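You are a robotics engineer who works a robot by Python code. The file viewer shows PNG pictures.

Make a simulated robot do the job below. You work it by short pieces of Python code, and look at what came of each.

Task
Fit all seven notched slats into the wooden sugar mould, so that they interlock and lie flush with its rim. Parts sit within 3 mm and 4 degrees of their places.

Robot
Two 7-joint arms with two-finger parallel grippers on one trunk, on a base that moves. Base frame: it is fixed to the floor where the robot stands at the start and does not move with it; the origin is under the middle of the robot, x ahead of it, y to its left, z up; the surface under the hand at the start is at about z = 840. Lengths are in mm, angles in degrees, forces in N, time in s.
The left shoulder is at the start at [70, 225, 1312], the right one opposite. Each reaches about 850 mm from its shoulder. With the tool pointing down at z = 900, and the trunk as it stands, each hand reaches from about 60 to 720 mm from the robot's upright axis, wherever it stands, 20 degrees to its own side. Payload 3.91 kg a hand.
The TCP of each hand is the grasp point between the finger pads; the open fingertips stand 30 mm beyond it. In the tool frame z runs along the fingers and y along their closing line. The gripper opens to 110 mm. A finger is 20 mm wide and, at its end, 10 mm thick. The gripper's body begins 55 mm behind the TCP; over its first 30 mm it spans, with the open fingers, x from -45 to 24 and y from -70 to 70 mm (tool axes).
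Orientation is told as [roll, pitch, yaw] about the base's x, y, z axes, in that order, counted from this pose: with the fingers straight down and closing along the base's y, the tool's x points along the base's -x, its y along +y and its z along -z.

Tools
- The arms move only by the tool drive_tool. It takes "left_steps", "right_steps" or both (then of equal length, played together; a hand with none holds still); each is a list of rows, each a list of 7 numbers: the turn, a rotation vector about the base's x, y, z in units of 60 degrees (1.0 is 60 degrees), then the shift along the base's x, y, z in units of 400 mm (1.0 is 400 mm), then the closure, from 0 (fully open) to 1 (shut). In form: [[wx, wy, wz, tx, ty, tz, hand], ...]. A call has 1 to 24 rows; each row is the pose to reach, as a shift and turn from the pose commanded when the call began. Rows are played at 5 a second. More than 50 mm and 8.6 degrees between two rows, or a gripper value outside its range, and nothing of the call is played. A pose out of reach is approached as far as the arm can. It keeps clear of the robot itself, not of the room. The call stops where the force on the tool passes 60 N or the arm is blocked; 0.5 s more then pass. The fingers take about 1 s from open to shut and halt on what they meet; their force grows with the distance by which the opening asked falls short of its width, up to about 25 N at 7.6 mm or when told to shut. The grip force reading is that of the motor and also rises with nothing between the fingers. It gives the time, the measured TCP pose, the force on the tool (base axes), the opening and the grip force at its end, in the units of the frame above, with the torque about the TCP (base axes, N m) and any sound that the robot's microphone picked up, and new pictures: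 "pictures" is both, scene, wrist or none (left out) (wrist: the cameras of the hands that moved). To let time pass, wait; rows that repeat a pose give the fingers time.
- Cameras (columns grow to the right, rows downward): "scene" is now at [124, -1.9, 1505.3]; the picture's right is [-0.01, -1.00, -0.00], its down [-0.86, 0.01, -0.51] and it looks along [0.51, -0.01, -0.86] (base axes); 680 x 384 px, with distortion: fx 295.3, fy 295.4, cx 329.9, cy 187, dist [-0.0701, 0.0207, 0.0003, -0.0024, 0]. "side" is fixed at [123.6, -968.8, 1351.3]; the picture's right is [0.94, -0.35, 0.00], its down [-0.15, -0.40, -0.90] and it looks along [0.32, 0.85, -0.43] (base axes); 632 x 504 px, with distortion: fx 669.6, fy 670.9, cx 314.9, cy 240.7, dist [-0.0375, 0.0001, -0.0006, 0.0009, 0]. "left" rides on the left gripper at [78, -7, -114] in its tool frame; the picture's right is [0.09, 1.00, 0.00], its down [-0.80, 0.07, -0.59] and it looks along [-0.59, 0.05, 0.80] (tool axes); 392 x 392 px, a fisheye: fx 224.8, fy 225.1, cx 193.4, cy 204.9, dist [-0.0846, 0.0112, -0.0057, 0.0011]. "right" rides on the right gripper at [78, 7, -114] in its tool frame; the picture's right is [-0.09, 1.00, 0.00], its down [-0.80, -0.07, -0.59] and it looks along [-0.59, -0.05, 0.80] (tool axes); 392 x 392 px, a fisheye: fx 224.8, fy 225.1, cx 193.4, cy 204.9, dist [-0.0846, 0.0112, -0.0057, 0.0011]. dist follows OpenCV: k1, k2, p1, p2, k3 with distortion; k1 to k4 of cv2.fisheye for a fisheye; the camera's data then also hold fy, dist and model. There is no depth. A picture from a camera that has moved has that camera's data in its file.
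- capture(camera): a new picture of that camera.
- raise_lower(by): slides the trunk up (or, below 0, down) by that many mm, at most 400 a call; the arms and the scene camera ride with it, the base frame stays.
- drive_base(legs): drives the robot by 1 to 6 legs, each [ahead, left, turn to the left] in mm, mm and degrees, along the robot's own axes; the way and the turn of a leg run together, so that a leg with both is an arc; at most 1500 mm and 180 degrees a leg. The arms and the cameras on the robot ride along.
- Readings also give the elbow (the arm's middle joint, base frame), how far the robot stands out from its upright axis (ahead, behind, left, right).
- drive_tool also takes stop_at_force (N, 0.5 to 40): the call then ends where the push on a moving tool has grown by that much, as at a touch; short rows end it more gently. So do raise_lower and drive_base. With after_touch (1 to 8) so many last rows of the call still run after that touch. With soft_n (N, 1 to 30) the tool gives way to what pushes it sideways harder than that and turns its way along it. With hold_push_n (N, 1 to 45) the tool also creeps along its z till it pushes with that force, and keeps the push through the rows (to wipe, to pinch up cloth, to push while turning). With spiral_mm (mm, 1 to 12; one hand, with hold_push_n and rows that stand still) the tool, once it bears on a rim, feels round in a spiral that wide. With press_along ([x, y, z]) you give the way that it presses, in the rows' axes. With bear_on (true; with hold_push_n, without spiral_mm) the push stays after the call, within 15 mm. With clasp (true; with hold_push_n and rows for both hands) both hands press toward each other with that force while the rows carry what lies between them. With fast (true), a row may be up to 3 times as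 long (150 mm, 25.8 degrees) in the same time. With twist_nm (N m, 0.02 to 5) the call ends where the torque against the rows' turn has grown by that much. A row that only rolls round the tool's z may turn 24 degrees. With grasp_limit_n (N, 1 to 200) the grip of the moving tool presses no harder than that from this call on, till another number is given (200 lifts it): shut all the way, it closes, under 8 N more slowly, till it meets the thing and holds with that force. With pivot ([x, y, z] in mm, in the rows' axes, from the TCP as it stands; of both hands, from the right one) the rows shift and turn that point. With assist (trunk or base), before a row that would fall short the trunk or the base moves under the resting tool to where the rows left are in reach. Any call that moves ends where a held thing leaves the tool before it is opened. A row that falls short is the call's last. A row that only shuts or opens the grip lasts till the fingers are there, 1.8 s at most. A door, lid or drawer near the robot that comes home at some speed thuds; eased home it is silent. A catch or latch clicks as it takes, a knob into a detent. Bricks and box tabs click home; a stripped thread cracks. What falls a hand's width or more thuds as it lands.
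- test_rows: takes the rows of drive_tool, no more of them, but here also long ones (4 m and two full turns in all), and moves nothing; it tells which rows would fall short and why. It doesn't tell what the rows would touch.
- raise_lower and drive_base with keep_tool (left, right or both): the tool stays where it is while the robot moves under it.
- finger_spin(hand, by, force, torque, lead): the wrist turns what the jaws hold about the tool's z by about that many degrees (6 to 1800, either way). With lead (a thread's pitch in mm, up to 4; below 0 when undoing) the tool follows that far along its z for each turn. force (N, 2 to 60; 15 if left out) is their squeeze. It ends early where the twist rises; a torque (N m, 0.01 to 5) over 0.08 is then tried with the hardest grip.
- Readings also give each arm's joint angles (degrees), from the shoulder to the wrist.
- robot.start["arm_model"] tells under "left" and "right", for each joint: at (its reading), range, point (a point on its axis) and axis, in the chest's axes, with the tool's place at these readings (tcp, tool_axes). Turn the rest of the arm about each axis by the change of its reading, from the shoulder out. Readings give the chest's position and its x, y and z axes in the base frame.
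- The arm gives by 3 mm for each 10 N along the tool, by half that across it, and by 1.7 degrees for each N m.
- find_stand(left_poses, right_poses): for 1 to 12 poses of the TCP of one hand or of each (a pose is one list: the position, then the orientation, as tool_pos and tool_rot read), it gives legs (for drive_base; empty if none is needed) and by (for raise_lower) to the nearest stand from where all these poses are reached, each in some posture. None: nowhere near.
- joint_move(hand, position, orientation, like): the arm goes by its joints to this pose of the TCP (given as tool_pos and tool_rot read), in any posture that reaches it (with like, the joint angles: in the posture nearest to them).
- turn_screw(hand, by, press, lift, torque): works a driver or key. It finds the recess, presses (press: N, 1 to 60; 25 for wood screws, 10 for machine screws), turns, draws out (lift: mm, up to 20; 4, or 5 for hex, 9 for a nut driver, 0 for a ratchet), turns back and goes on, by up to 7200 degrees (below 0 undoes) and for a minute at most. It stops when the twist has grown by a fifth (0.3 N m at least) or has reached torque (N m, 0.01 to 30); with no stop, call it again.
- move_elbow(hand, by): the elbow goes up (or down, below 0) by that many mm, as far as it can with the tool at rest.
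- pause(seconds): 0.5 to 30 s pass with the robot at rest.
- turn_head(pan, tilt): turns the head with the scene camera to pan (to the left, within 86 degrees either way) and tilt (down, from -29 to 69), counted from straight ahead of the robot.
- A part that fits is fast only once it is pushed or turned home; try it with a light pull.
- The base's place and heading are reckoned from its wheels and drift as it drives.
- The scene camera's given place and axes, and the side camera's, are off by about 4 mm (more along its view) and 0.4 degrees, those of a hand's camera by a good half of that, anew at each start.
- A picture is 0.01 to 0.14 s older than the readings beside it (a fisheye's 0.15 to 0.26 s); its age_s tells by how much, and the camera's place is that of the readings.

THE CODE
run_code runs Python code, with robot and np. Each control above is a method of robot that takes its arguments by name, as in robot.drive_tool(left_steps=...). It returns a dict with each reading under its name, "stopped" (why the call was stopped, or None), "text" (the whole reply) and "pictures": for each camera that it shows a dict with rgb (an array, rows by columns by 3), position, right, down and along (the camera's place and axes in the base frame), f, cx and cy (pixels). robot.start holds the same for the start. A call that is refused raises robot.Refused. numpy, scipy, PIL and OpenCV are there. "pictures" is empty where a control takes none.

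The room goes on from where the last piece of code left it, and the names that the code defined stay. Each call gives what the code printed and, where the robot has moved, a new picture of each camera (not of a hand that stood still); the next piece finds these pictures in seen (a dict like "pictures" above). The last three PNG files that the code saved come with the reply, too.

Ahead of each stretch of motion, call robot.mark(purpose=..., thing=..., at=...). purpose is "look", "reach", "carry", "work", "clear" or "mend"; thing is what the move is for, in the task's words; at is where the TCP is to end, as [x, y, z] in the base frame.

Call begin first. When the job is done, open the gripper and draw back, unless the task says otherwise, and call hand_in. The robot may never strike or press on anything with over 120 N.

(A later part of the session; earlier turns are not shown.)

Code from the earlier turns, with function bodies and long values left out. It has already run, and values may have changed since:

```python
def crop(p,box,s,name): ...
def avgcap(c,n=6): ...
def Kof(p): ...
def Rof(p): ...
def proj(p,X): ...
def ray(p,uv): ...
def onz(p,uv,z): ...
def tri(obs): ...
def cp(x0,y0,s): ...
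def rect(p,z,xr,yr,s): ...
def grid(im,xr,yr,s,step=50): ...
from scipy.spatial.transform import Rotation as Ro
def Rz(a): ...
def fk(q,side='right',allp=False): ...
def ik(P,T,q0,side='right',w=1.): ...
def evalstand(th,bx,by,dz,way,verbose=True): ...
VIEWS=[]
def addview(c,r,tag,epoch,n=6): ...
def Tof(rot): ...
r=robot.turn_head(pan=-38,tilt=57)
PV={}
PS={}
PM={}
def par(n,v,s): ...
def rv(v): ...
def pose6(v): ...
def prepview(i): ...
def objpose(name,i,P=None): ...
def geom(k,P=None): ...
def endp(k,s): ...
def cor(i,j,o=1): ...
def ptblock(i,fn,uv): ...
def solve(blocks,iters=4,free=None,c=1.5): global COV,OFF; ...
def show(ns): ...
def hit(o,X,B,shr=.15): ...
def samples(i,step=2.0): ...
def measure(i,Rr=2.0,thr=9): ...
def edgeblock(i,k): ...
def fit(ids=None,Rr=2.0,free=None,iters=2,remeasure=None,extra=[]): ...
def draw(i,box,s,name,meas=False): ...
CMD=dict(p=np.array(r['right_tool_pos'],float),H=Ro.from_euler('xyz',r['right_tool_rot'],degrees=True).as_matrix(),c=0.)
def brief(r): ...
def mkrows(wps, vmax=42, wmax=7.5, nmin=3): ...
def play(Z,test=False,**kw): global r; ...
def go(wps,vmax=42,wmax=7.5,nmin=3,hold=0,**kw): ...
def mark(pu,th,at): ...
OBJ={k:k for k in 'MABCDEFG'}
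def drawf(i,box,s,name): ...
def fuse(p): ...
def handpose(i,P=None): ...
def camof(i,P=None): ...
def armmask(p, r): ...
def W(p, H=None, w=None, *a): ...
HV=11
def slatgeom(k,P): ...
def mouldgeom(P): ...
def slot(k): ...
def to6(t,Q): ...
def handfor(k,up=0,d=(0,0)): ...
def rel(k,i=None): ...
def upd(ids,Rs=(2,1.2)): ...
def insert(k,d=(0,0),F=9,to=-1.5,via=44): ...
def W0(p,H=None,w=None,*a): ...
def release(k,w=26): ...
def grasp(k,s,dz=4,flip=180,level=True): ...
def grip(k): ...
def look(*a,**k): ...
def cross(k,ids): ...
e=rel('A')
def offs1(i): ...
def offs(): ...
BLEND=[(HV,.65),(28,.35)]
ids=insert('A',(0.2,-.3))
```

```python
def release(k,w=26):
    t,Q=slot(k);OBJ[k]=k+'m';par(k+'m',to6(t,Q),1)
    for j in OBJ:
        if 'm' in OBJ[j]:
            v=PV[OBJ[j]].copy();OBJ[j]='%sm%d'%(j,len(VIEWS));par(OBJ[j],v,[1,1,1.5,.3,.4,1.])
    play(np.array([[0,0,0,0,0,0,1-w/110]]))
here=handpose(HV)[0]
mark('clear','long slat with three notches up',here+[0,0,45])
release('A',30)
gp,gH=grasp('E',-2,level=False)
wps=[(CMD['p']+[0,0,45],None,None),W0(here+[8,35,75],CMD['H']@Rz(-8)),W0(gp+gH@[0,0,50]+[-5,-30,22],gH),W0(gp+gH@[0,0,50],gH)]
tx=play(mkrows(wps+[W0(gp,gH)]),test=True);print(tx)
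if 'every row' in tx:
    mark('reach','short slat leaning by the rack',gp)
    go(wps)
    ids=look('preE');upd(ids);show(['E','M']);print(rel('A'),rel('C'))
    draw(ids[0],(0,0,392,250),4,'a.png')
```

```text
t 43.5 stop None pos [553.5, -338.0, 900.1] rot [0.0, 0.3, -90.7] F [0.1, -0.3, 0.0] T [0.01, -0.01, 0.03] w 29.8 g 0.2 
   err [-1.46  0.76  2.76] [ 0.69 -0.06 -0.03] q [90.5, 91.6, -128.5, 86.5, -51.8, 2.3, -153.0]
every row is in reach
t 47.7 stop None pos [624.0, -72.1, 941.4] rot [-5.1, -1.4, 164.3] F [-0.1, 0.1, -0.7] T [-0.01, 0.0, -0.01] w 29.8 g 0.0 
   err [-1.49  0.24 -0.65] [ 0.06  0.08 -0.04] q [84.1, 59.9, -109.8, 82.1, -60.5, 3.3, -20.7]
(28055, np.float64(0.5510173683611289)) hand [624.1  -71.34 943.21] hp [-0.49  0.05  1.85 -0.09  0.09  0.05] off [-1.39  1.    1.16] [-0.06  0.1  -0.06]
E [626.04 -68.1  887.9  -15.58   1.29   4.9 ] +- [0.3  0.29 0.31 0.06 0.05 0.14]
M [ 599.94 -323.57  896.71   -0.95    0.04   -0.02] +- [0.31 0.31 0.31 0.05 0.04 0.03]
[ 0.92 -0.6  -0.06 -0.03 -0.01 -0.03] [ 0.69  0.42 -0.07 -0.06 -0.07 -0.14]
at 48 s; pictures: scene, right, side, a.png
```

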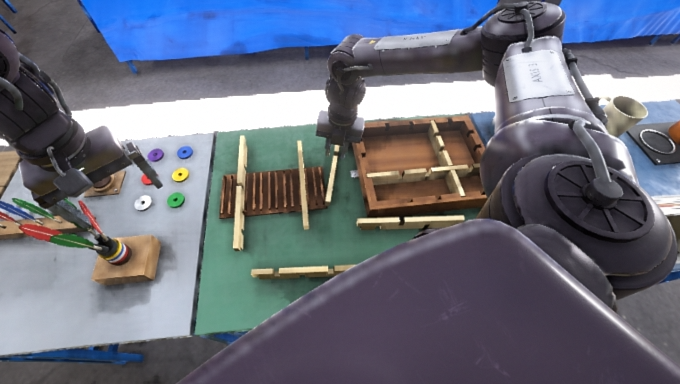

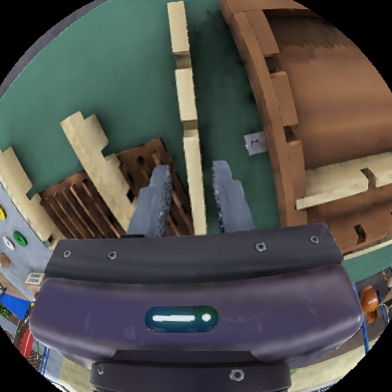

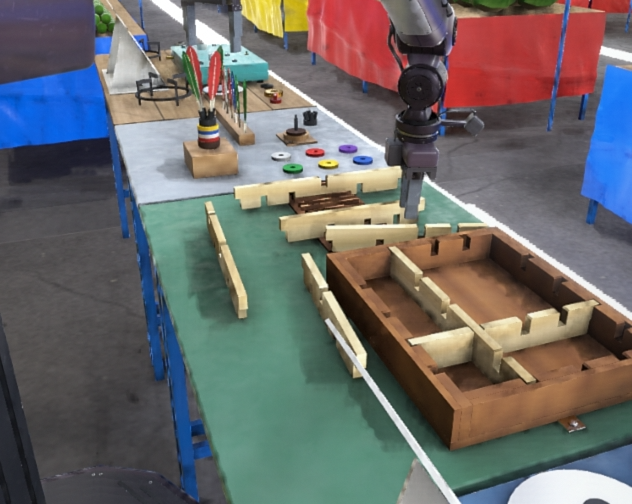

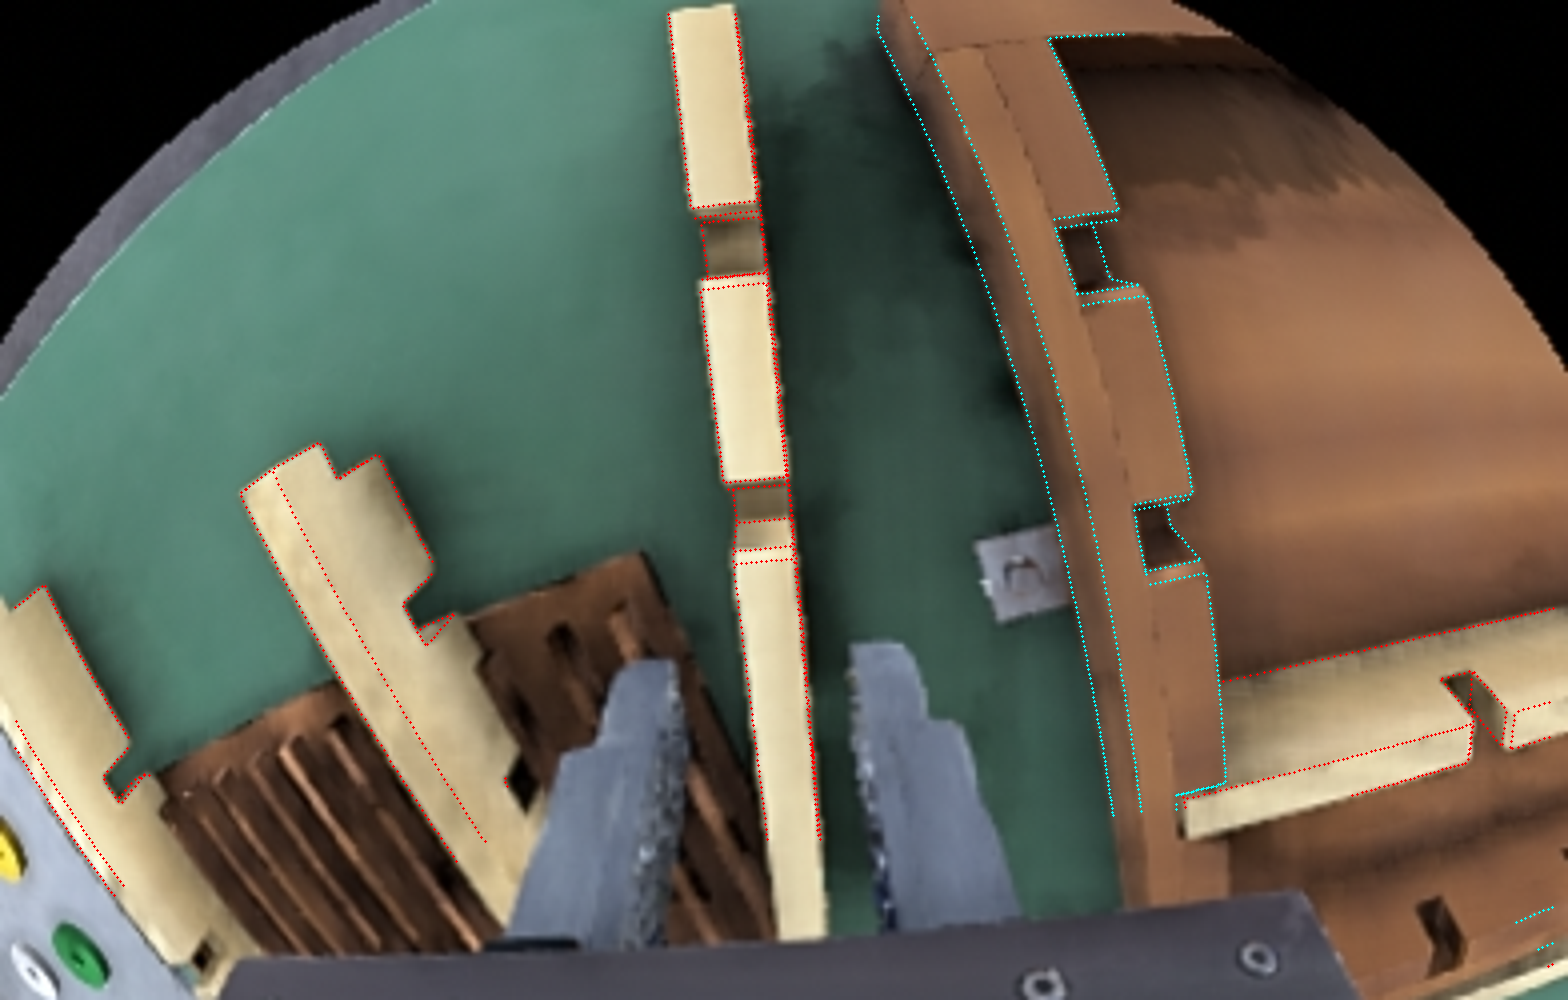

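```python
HY=.45
def grip(k):
    o,Hh=handpose(HV);t,Q=pose6(PV[k]);v=to6(Hh.T@(t-o),Hh.T@Q);print('in hand before',v)
    assert abs(v[1]-HY)<2.0
    v[1]=HY;v[3]=np.round(v[3]/180)*180-.15;v[5]=0
    par(k+'h',v,[2,.3,2,.25,1,.2]);OBJ[k]=k+'h'
    play(np.array([[0,0,0,0,0,0,1.]]))
    assert 10.5<r['right_width']<12.5 and not r['stopped']
def atrim(k):
    global ids
    ids=look('rim'+k);upd(ids,(3.5,2,1.2));show(['M',k+'h']);print('rel',rel(k))
    for j in OBJ:
        if 'm' in OBJ[j]: print(j,rel(j))
    cross(k,ids[:2])
    draw(ids[0],(0,0,392,250),4,'a.png');draw(ids[1],(310,200,632,440),5,'b.png')
gp,gH=grasp('E',-2,level=False)
go([W(gp+gH@[0,0,30],gH),W(gp+[0,0,.7],gH)],vmax=22)
ids=look('atE',('right',));upd(ids)
grip('E')
tp,tH=handfor('E',51)
wps=[(CMD['p']+[0,-2,45],None,None),W0(gp+[-3,-25,85],gH),W0(tp+[0,25,28],tH),W0(tp+[0,0,12],tH),W0(tp,tH)]
tx=play(mkrows(wps),test=True);print(tx)
if 'every row' in tx:
    mark('carry','short slat with one notch down',handfor('E')[0])
    go(wps,vmax=32);atrim('E')
```

```text
t 49.3 stop None pos [624.1, -68.5, 891.4] rot [-5.1, -1.3, 164.3] F [0.2, -0.8, 0.4] T [0.0, 0.0, 0.0] w 29.8 g 0.2 
   err [-1.52 -0.01 -0.11] [ 0.13  0.06 -0.28] q [77.7, 55.8, -110.5, 76.0, -54.2, 3.3, -21.9]
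(28597, np.float64(0.5521581358763243)) hand [624.77 -68.08 892.15] hp [0.57 0.36 0.53 0.02 0.02 0.11] off [-0.84  0.41  0.64] [ 0.1   0.09 -0.22]
in hand before [  -1.3     0.08   -4.31 -179.94   -0.01   -0.14]
t 50.3 stop None pos [625.7, -69.6, 891.6] rot [-5.1, -1.4, 164.8] F [0.0, -0.8, 0.7] T [-0.01, -0.01, -0.03] w 11.7 g 25.3 
   err [ 0.08 -1.11  0.09] [0.15 0.16 0.22] q [77.7, 55.6, -110.6, 75.7, -54.2, 3.6, -22.5]
every row is in reach
t 53.0 stop None pos [600.5, -242.1, 951.3] rot [0.1, 0.0, 179.0] F [-0.9, -0.5, -0.7] T [-0.01, -0.01, 0.0] w 11.7 g 25.2 
   err [-0.73  1.22 -0.75] [-0.18 -0.04 -0.02] q [86.8, 81.6, -112.7, 87.6, -63.8, 0.5, -52.1]
(31736, np.float64(0.5495912803044075)) hand [ 601.44 -241.4   950.7 ] hp [-0.08  1.17  0.09  0.13  0.05  0.02] off [ 0.21  1.93 -1.35] [-0.01 -0.04 -0.02]
M [ 599.88 -323.69  896.67   -0.95    0.04   -0.03] +- [0.29 0.29 0.3  0.05 0.04 0.03]
Eh [  -1.02    0.43   -3.87 -180.24   -0.25   -0.04] +- [0.19 0.13 0.24 0.07 0.09 0.15]
rel [ 1.17  1.49 50.2  -0.29 -0.28  0.06]
A [ 1.01 -0.64 -0.08 -0.01 -0.04  0.05]
C [ 0.81  0.44 -0.12 -0.04 -0.05  0.18]
right [ 1.11  1.5  50.18 -0.29 -0.31  0.07] [0.07 0.07 0.06 0.02 0.04 0.02]
side [ 1.45  1.67 50.12 -0.24 -0.26  0.06] [0.45 0.72 0.41 0.1  0.07 0.12]
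at 53 s; pictures: scene, right, side, a.png, b.png
```

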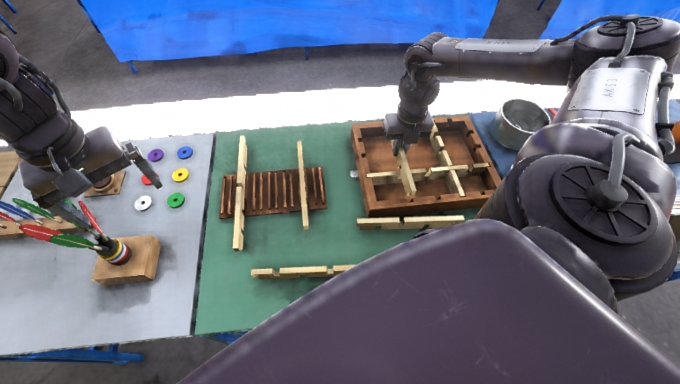

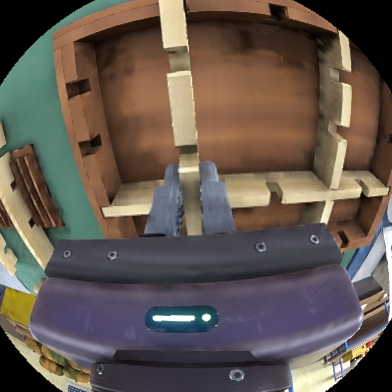

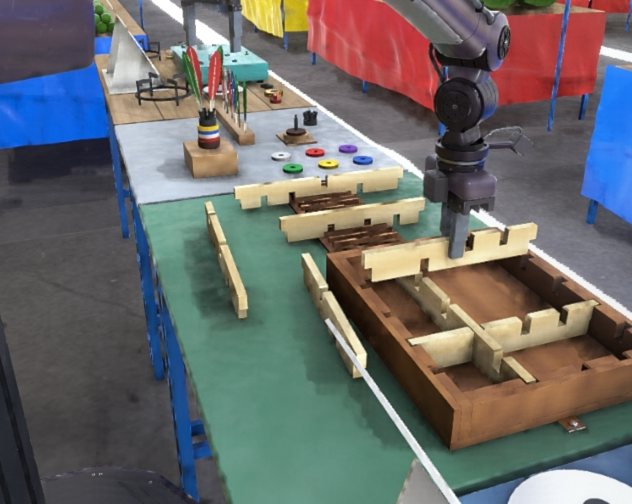

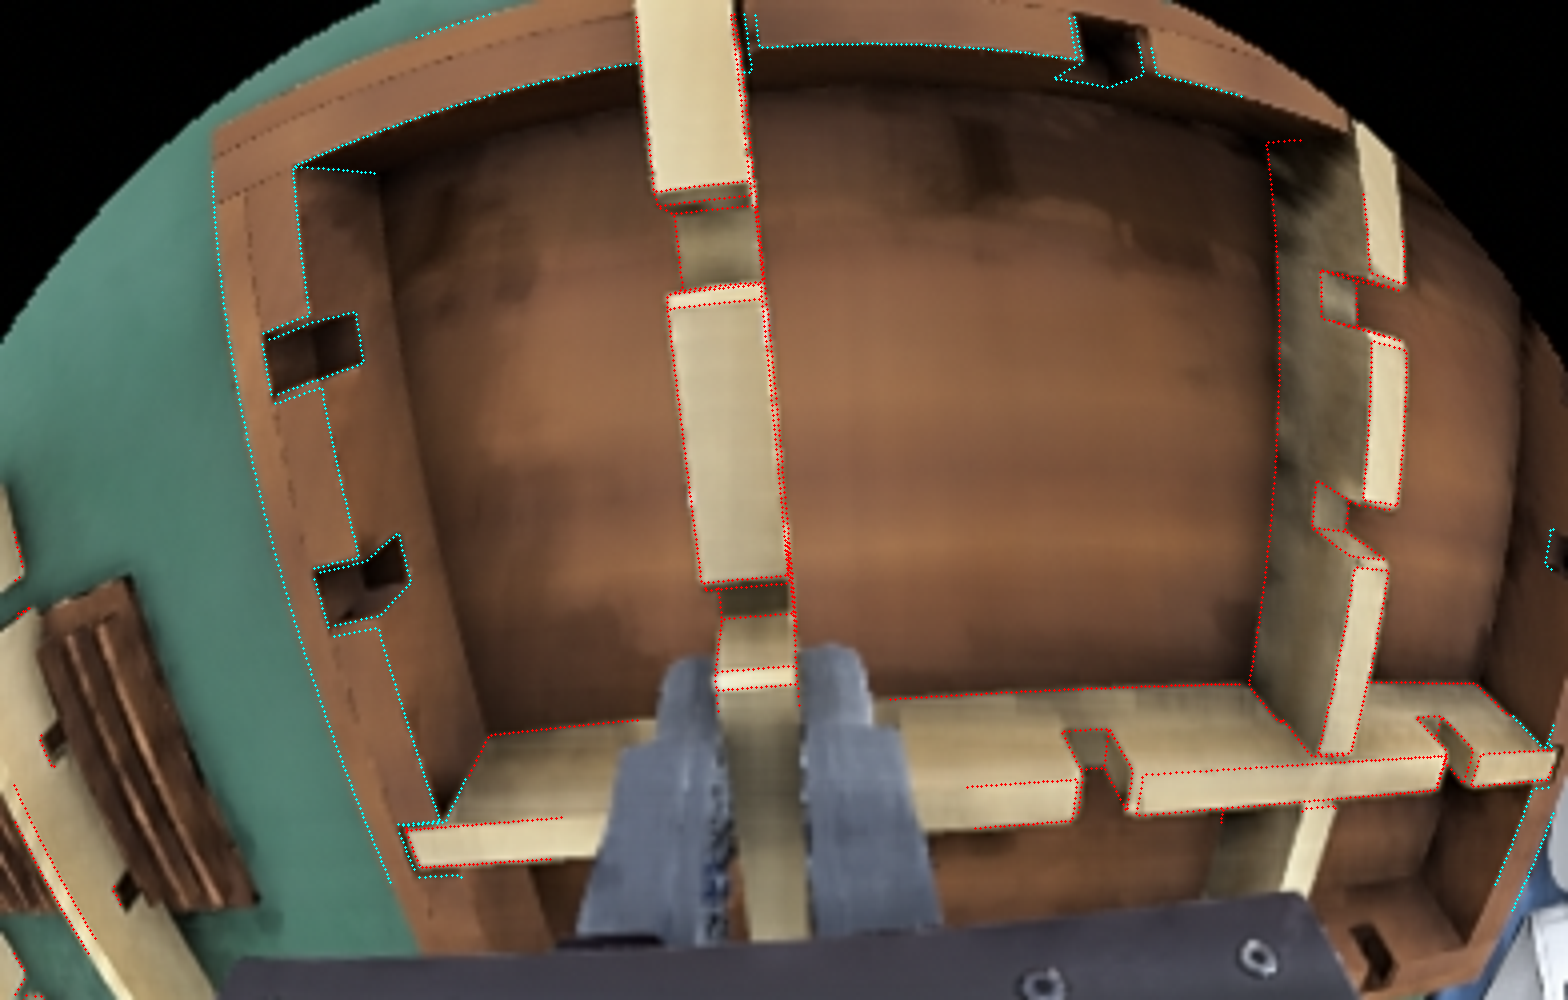

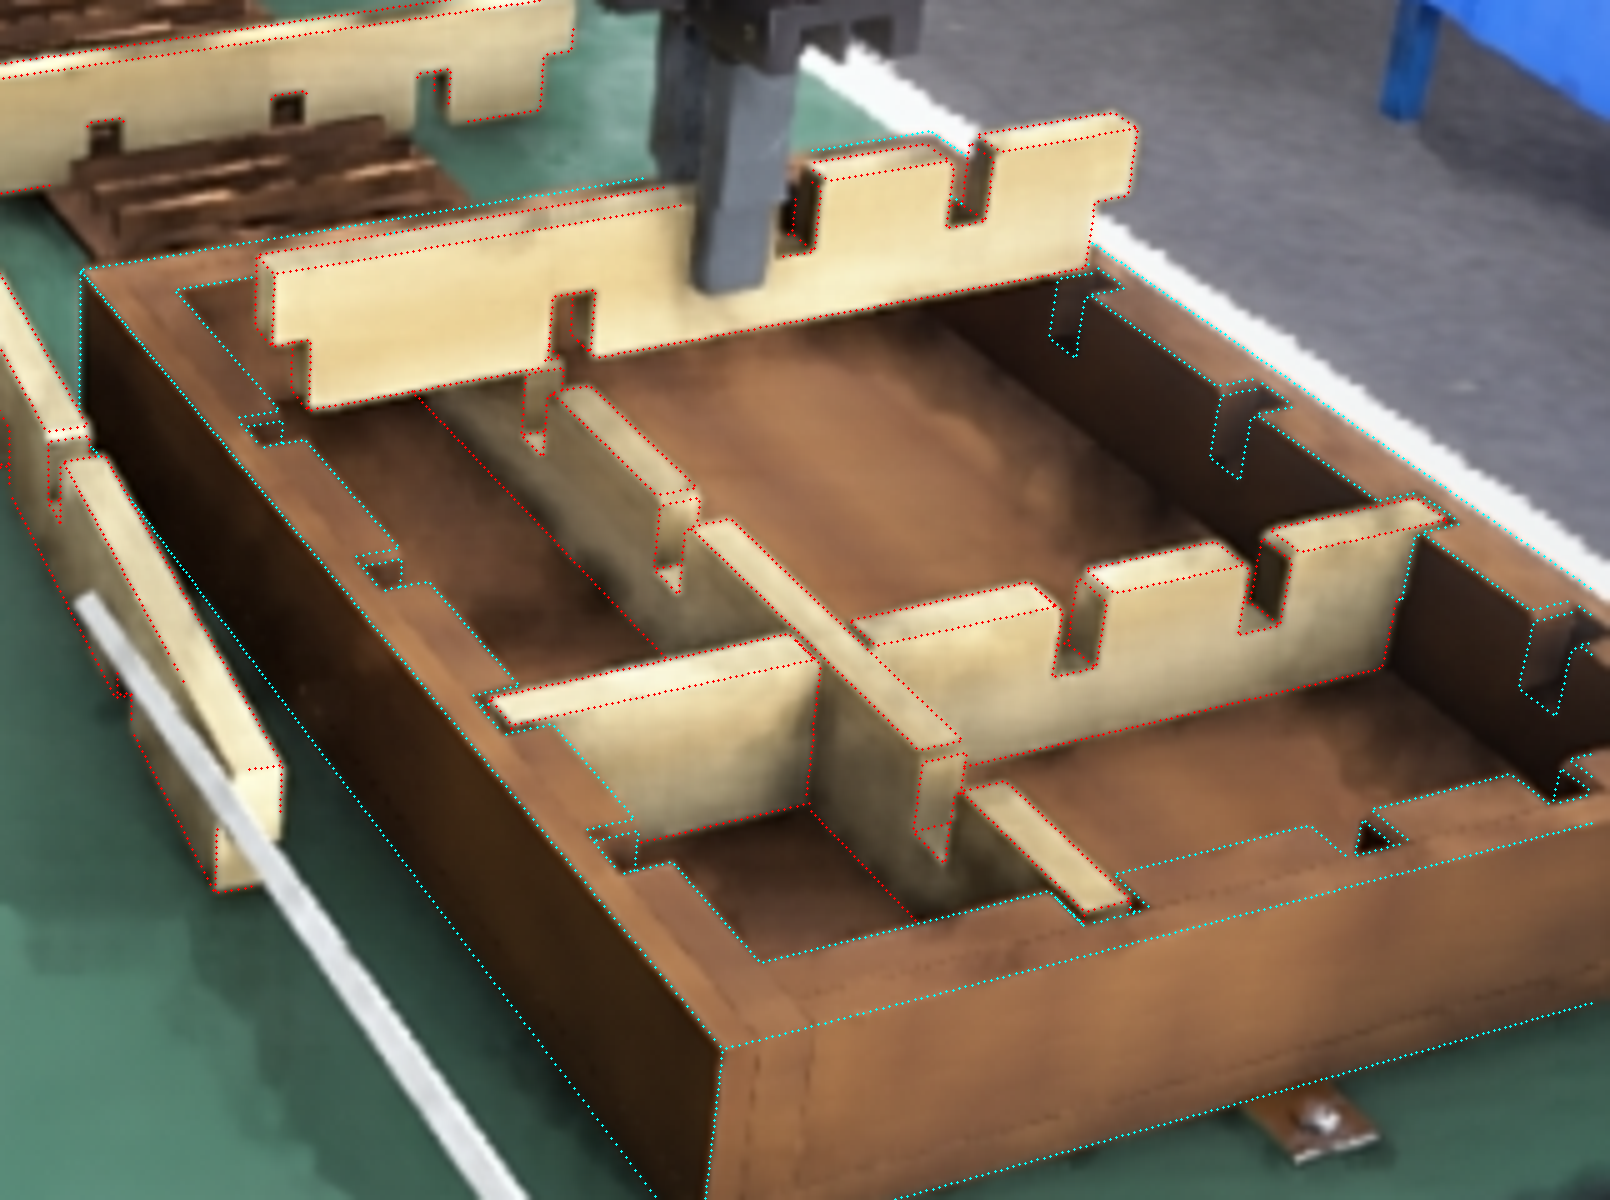

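```python
MEAN=np.array([-1,.7,.3,0,-.05,.05]);KB=1.
OFF0=(MEAN[:3],rv(MEAN[3:]))
def offs():
    v=KB*offs1(HV)+(1-KB)*MEAN;return v[:3],rv(v[3:])
def insert(k,d=(0,0),F=9,to=-1.5,via=45,kb=.7):
    global KB
    KB=kb;wps=[W(*handfor(k,via,d)),W(*handfor(k,to,d))];KB=1.
    go(wps,vmax=4.5,stop_at_force=F)
    return seated(k)
def seated(k):
    ids=look('in'+k,('right','side'))
    v=PV[k+'h'];nm='%s%dh'%(k,ids[0]);par(nm,v,[.5,.2,.5,.2,.8,.2])
    for j in OBJ:
        if 'm' in OBJ[j]:
            v=PV[OBJ[j]].copy();OBJ[j]='%sm%d'%(j,len(VIEWS)+1000);par(OBJ[j],v,[1,1,1.5,.3,.4,1.])
    for i in ids: VIEWS[i]['objs']=dict(OBJ);VIEWS[i]['objs'][k]=nm
    upd(ids);OBJ[k]=nm;print('rel',rel(k),'slip',PV[nm]-PV[k+'h']);OBJ[k]=k+'h'
    draw(ids[1],(310,200,632,440),5,'b.png');return ids
ids=insert('E',(.3,.4))
```

```text
t 56.1 stop None pos [599.8, -244.6, 900.5] rot [-0.2, -0.3, 179.6] F [-0.2, -0.3, 0.5] T [-0.04, -0.24, -0.01] w 11.7 g 25.2 
   err [-0.88 -0.55  0.64] [ 0.19 -0.03  0.31] q [83.7, 76.5, -119.7, 82.7, -54.2, 3.0, -51.3]
(33882, np.float64(0.5440353057601345)) hand [ 600.06 -243.02  901.15] hp [ 0.47  1.41  0.04  0.11 -0.01 -0.08] off [-0.62  1.03  1.29] [ 0.25 -0.05  0.18]
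rel [-0.27  0.03  0.22  0.14 -0.05  0.26] slip [ 0.12 -0.06 -0.44 -0.03 -0.04 -0.01]
at 56 s; pictures: scene, right, side, b.png
```

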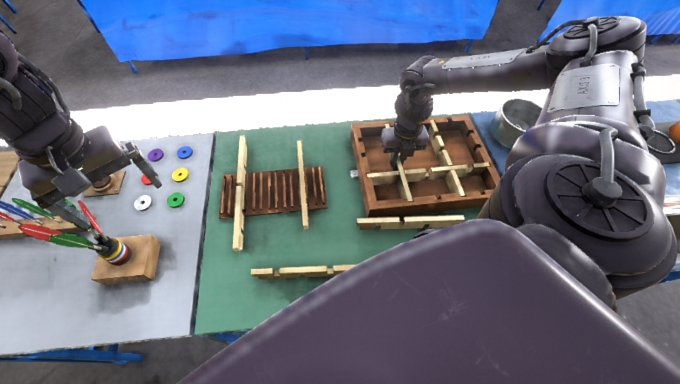

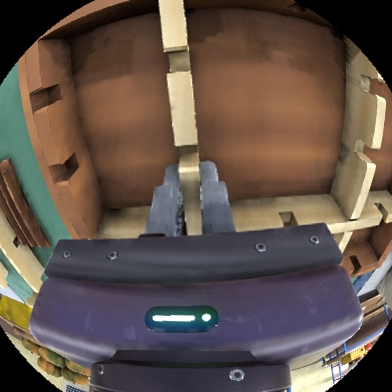

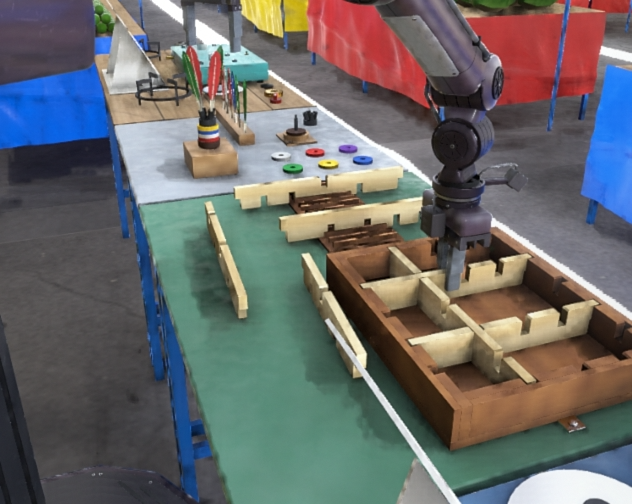

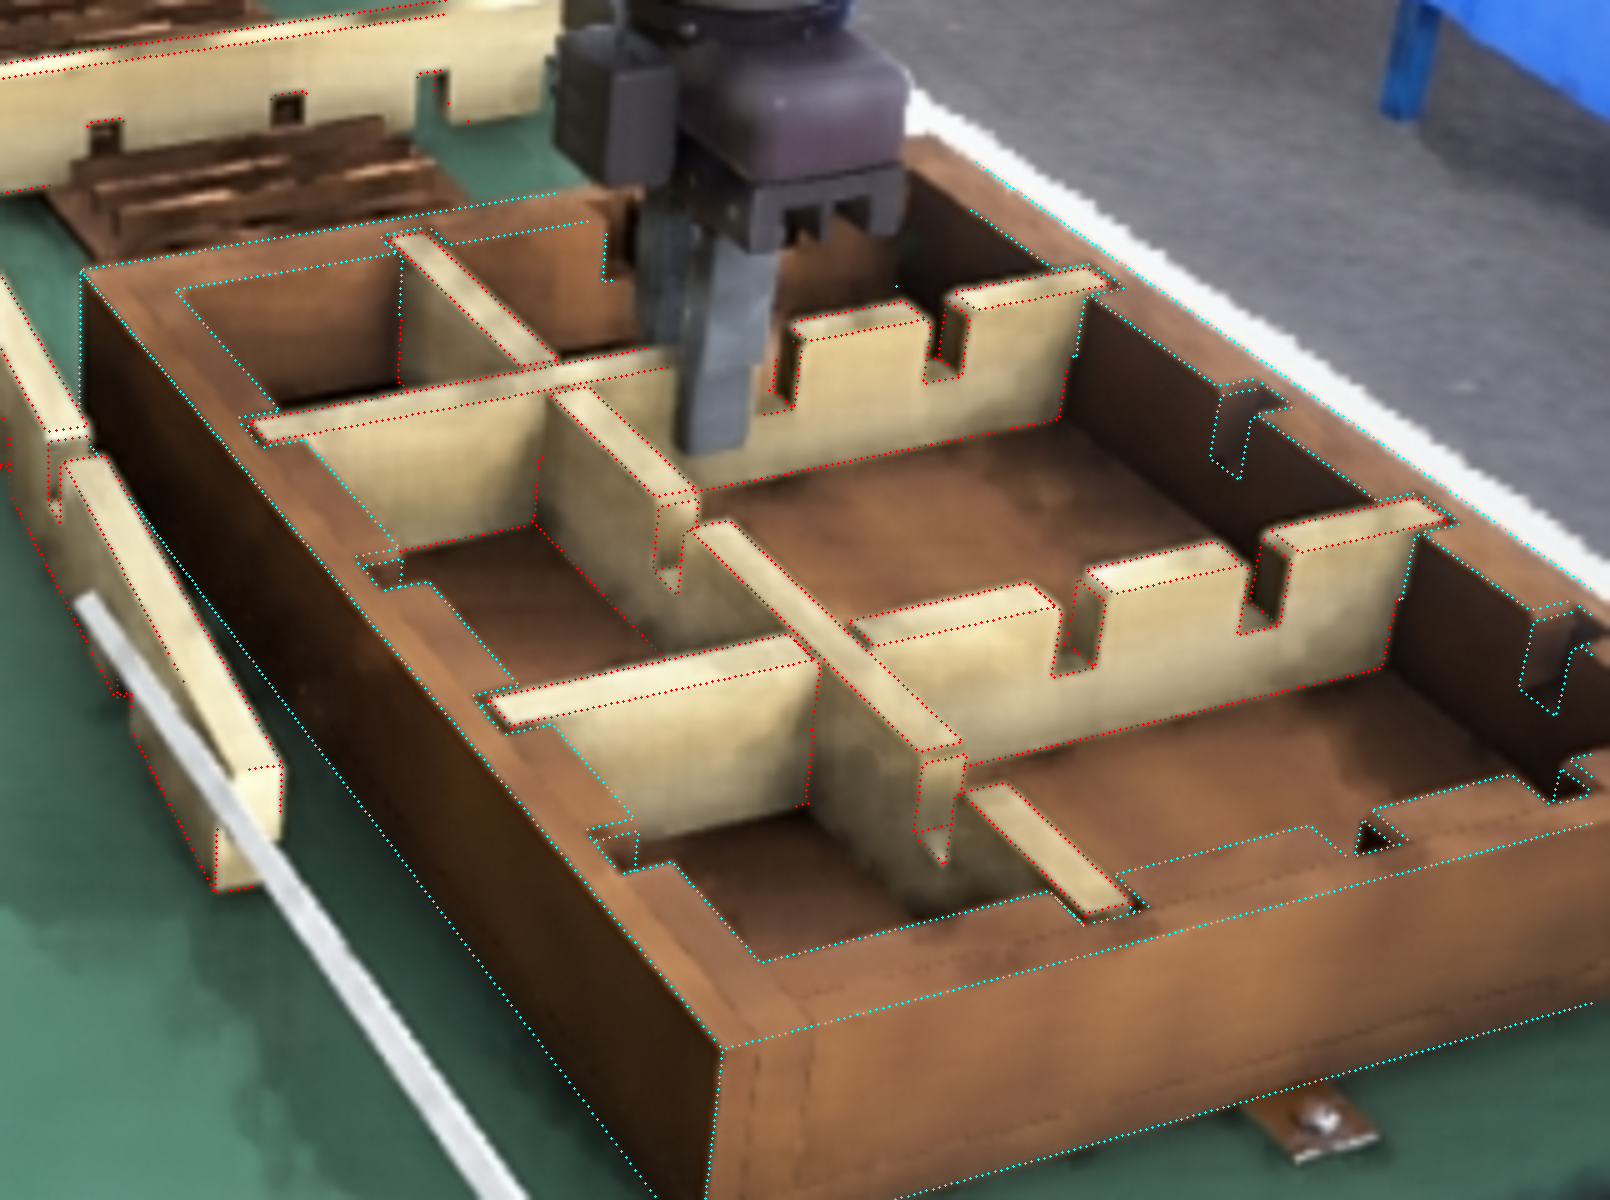

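```python
here=handpose(HV)[0]
mark('clear','short slat with one notch down',here+[0,0,45])
release('E',30)
gp,gH=grasp('G',-18)
wps=[(CMD['p']+[0,0,45],None,None),W0(here+[-35,30,70],CMD['H']@Rz(-8)),W0(gp+[30,-25,68],gH),W0(gp+[0,0,50],gH)]
tx=play(mkrows(wps+[W0(gp,gH)]),test=True);print(tx)
if 'every row' in tx:
    mark('reach','long slat at the front of the table',gp)
    go(wps)
    ids=look('preG');upd(ids,(3,2,1.2));show(['G','M']);print(rel('A'),rel('C'),rel('E'))
    draw(ids[0],(0,0,392,250),4,'a.png')
```

```text
t 57.1 stop None pos [598.9, -243.4, 899.4] rot [-0.2, -0.4, 179.6] F [-0.2, -0.1, 0.1] T [0.02, 0.0, 0.0] w 29.4 g 0.0 
   err [-1.78  0.65 -0.46] [0.19 0.07 0.31] q [83.6, 76.5, -119.7, 82.6, -54.1, 3.1, -51.4]
every row is in reach
t 61.6 stop None pos [324.4, 5.4, 939.7] rot [0.3, 0.1, 85.4] F [-0.4, 0.2, -0.3] T [0.05, 0.0, 0.02] w 29.4 g 0.3 
   err [-2.78  0.84  1.21] [-0.08  0.26 -0.02] q [76.7, 47.4, -112.1, 127.9, -69.3, -26.3, 112.6]
(36149, np.float64(0.5388028192424091)) hand [326.06   7.2  940.17] hp [ 1.44  1.   -0.01 -0.03  0.05  0.04] off [-1.12  2.63  1.68] [-0.08  0.32  0.  ]
G [324.04 -13.08 884.96 265.38  -0.1    0.08] +- [0.33 0.36 0.33 0.04 0.04 0.06]
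M [ 599.88 -323.84  896.73   -0.94    0.03   -0.03] +- [0.24 0.24 0.26 0.04 0.04 0.03]
[ 0.73 -0.19 -0.32  0.17 -0.04 -0.16] [ 0.67  0.58 -0.22 -0.15 -0.15  0.1 ] [-0.58  0.12  0.18  0.07 -0.08  0.05]
at 62 s; pictures: scene, right, side, a.png
```

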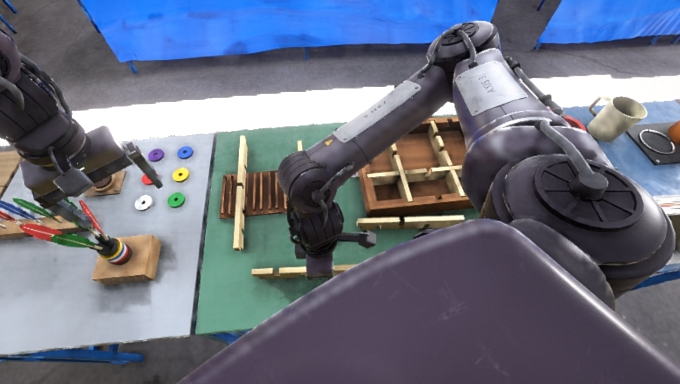

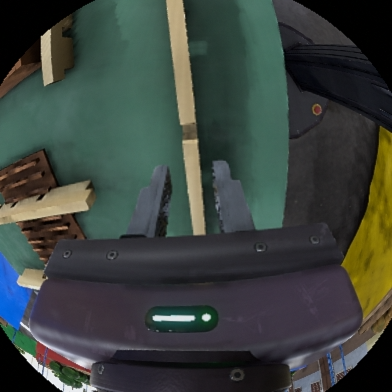

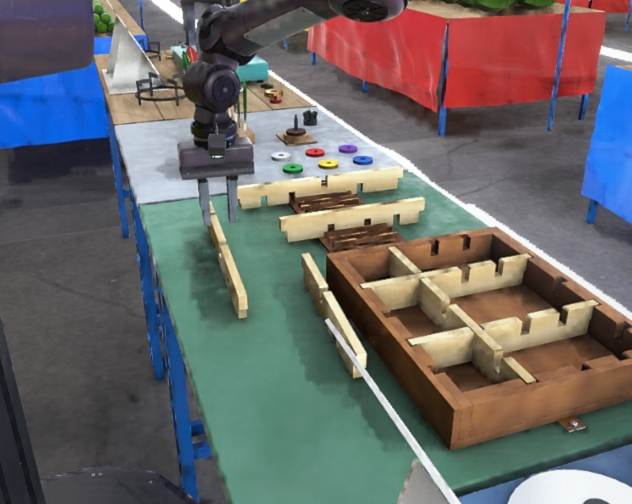

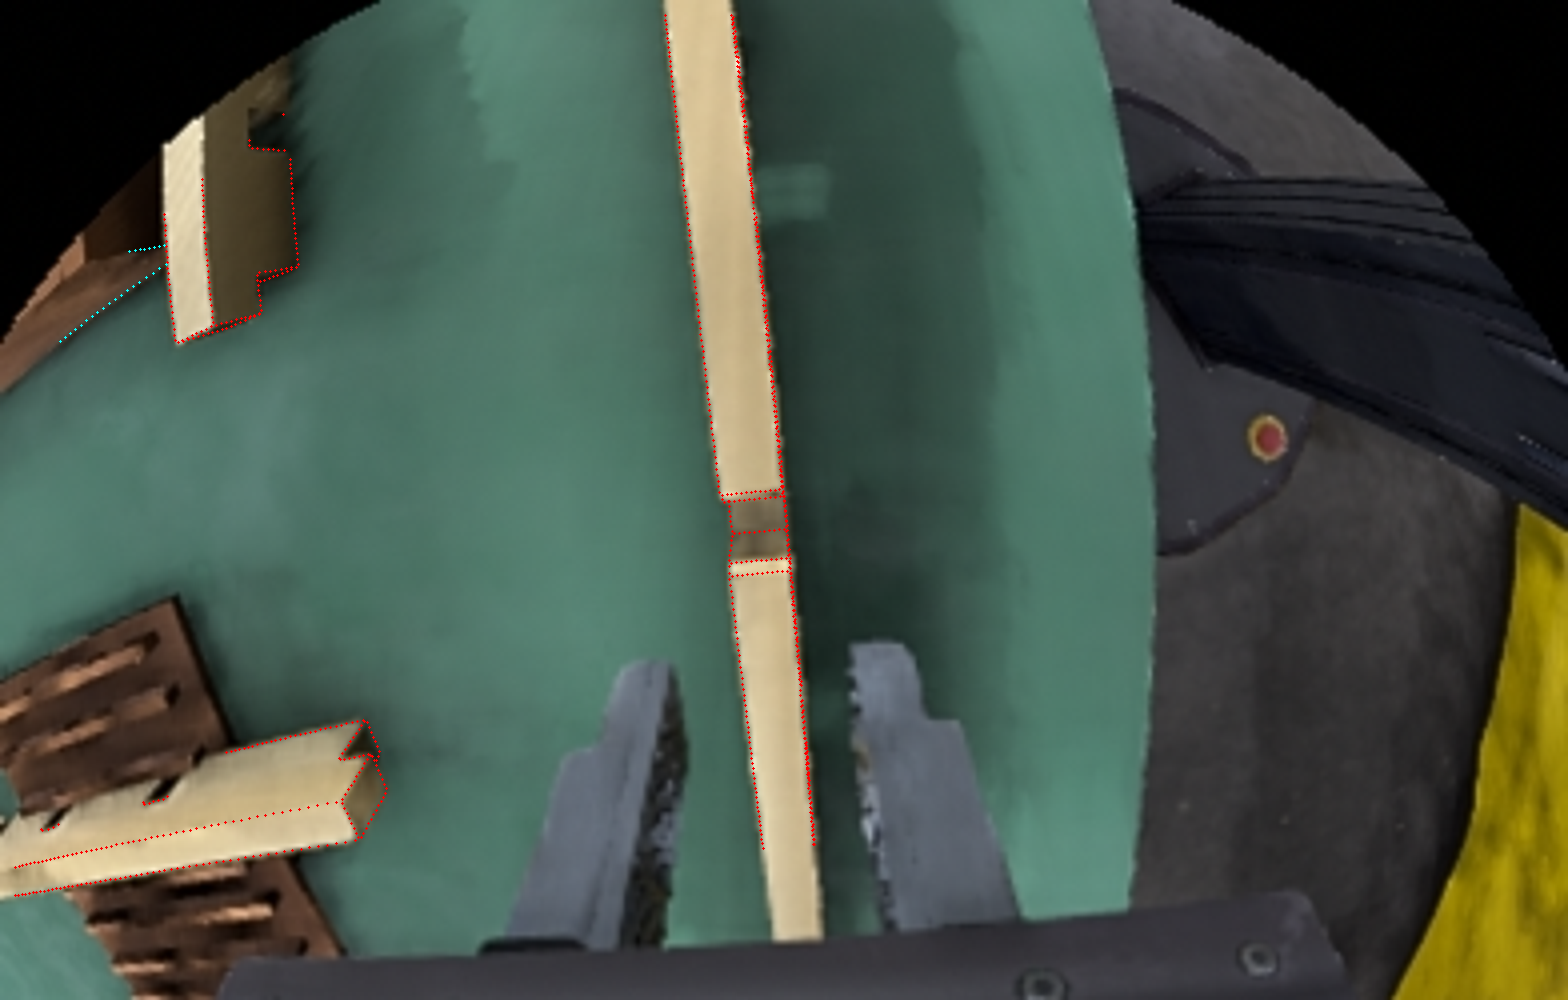

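```python
gp,gH=grasp('G',-18)
KB=.8;wps=[W(gp+[0,0,30],gH),W(gp+[0,0,.5],gH)];KB=1.
go(wps,vmax=22)
ids=look('atG',('right',));upd(ids)
grip('G')
tp,tH=handfor('G',56)
w1=[(CMD['p']+[2,0,45],None,None),(CMD['p']+[25,-5,88],None,None)]
w2=[W0(tp+[-50,50,28],tH@Rz(-28),None,1),W0(tp,tH,None,1)]
Z=mkrows(w1+w2+[W0(*handfor('G',0),None,1)]);print(len(Z),Z[-1],play(Z,test=True))
```

```text
t 63.2 stop None pos [325.2, 3.2, 888.3] rot [-0.2, 0.2, 85.5] F [0.4, 0.4, 0.2] T [0.02, -0.01, 0.03] w 29.4 g 0.1 
   err [-1.83  0.61  0.28] [-0.28  0.06  0.03] q [71.6, 45.7, -116.2, 120.7, -60.8, -30.8, 105.3]
(36290, np.float64(0.5394551779885448)) hand [327.28   2.99 888.45] hp [ 0.29  0.1  -0.06  0.    0.04 -0.01] off [0.25 0.39 0.42] [-0.23  0.15 -0.06]
in hand before [-16.37   1.99  -3.5  179.97   0.05  -0.03]
t 64.2 stop None pos [326.2, 4.4, 888.4] rot [-0.1, 0.2, 85.5] F [-0.3, -0.2, 1.0] T [0.07, 0.01, 0.01] w 11.4 g 24.8 
   err [-0.83  1.81  0.38] [-0.27  0.16  0.03] q [71.6, 45.7, -116.1, 120.7, -60.9, -30.6, 105.3]
31 [  -0.26   -0.14  183.69  354.15 -344.83   11.86    1.  ] every row is in reach
at 64 s; pictures: scene, right, side
```

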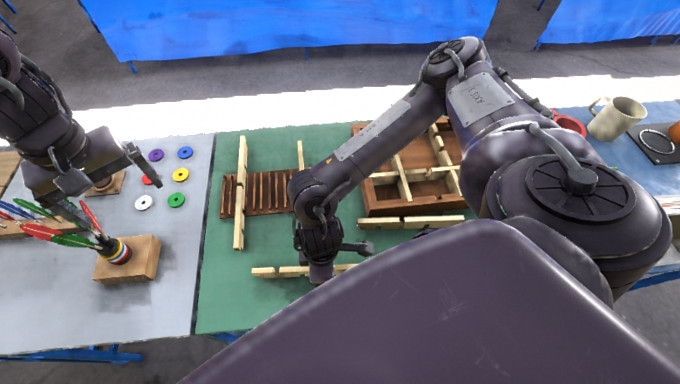

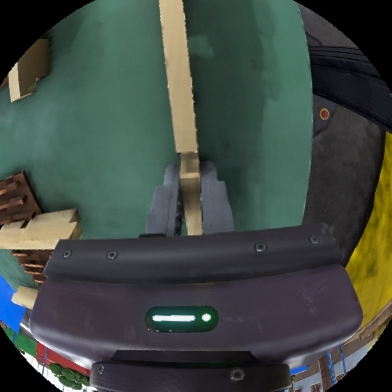

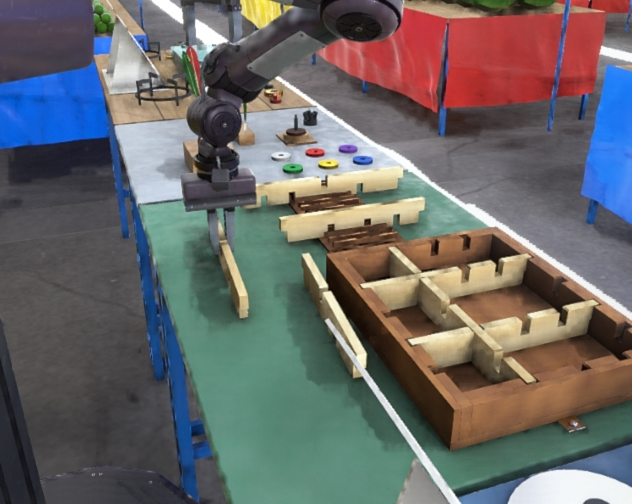

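```python
mark('carry','long slat with two notches down',handfor('G')[0])
tp,tH=handfor('G',54)
go([(CMD['p']+[2,0,45],None,None),(CMD['p']+[25,-8,90],CMD['H']@Rz(8),None)],vmax=35)
w2=[W0(tp+[-45,45,28],tH@Rz(-23),None,1),W0(tp+[0,0,12],tH,None,1),W0(tp,tH,None,1)]
Z=mkrows(w2,wmax=8.3);print(len(Z),Z[-1])
if not r['stopped']:
    play(Z);atrim('G')
```

```text
t 65.7 stop None pos [349.9, -4.1, 978.8] rot [-0.3, 0.0, 93.4] F [-0.3, -0.4, -2.4] T [0.02, 0.0, -0.03] w 11.4 g 25.2 
   err [-2.13  1.31  0.78] [-0.05 -0.05 -0.07] q [84.1, 53.3, -110.5, 132.3, -73.0, -20.0, 103.9]
24 [  -0.26   -0.09  175.69  329.15 -336.83  -24.14    1.  ]
t 71.5 stop None pos [680.8, -340.2, 953.1] rot [-0.1, -0.1, -90.8] F [0.2, -0.3, -2.1] T [-0.02, -0.01, 0.0] w 11.4 g 24.9 
   err [-0.38  2.04 -0.78] [-0.11  0.02  0.04] q [86.1, 72.0, -118.0, 54.7, -62.5, 16.5, -161.4]
(39346, np.float64(0.5360510766409827)) hand [ 681.7  -341.64  952.51] hp [ 0.06 -1.19 -0.87 -0.06 -0.03  0.04] off [ 0.52  0.6  -1.37] [-0.18  0.01  0.03]
M [ 599.87 -323.77  896.8    -0.93    0.03   -0.04] +- [0.23 0.23 0.25 0.04 0.03 0.03]
Gh [-17.28   0.39  -4.25 179.78   0.15   0.15] +- [0.19 0.11 0.23 0.06 0.09 0.15]
rel [ 0.7  -1.46 51.46 -0.1   0.28  0.21]
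A [ 0.46  0.05 -0.04  0.13 -0.   -0.1 ]
C [ 0.65  0.48 -0.15  0.02 -0.01  0.07]
E [-0.55  0.05  0.21  0.23  0.01 -0.09]
right [ 0.59 -1.53 51.43 -0.11  0.23  0.24] [0.08 0.08 0.1  0.05 0.04 0.02]
side [ 0.6  -1.12 51.63 -0.05  0.27  0.21] [0.58 0.62 0.44 0.06 0.09 0.07]
at 72 s; pictures: scene, right, side, a.png, b.png
```

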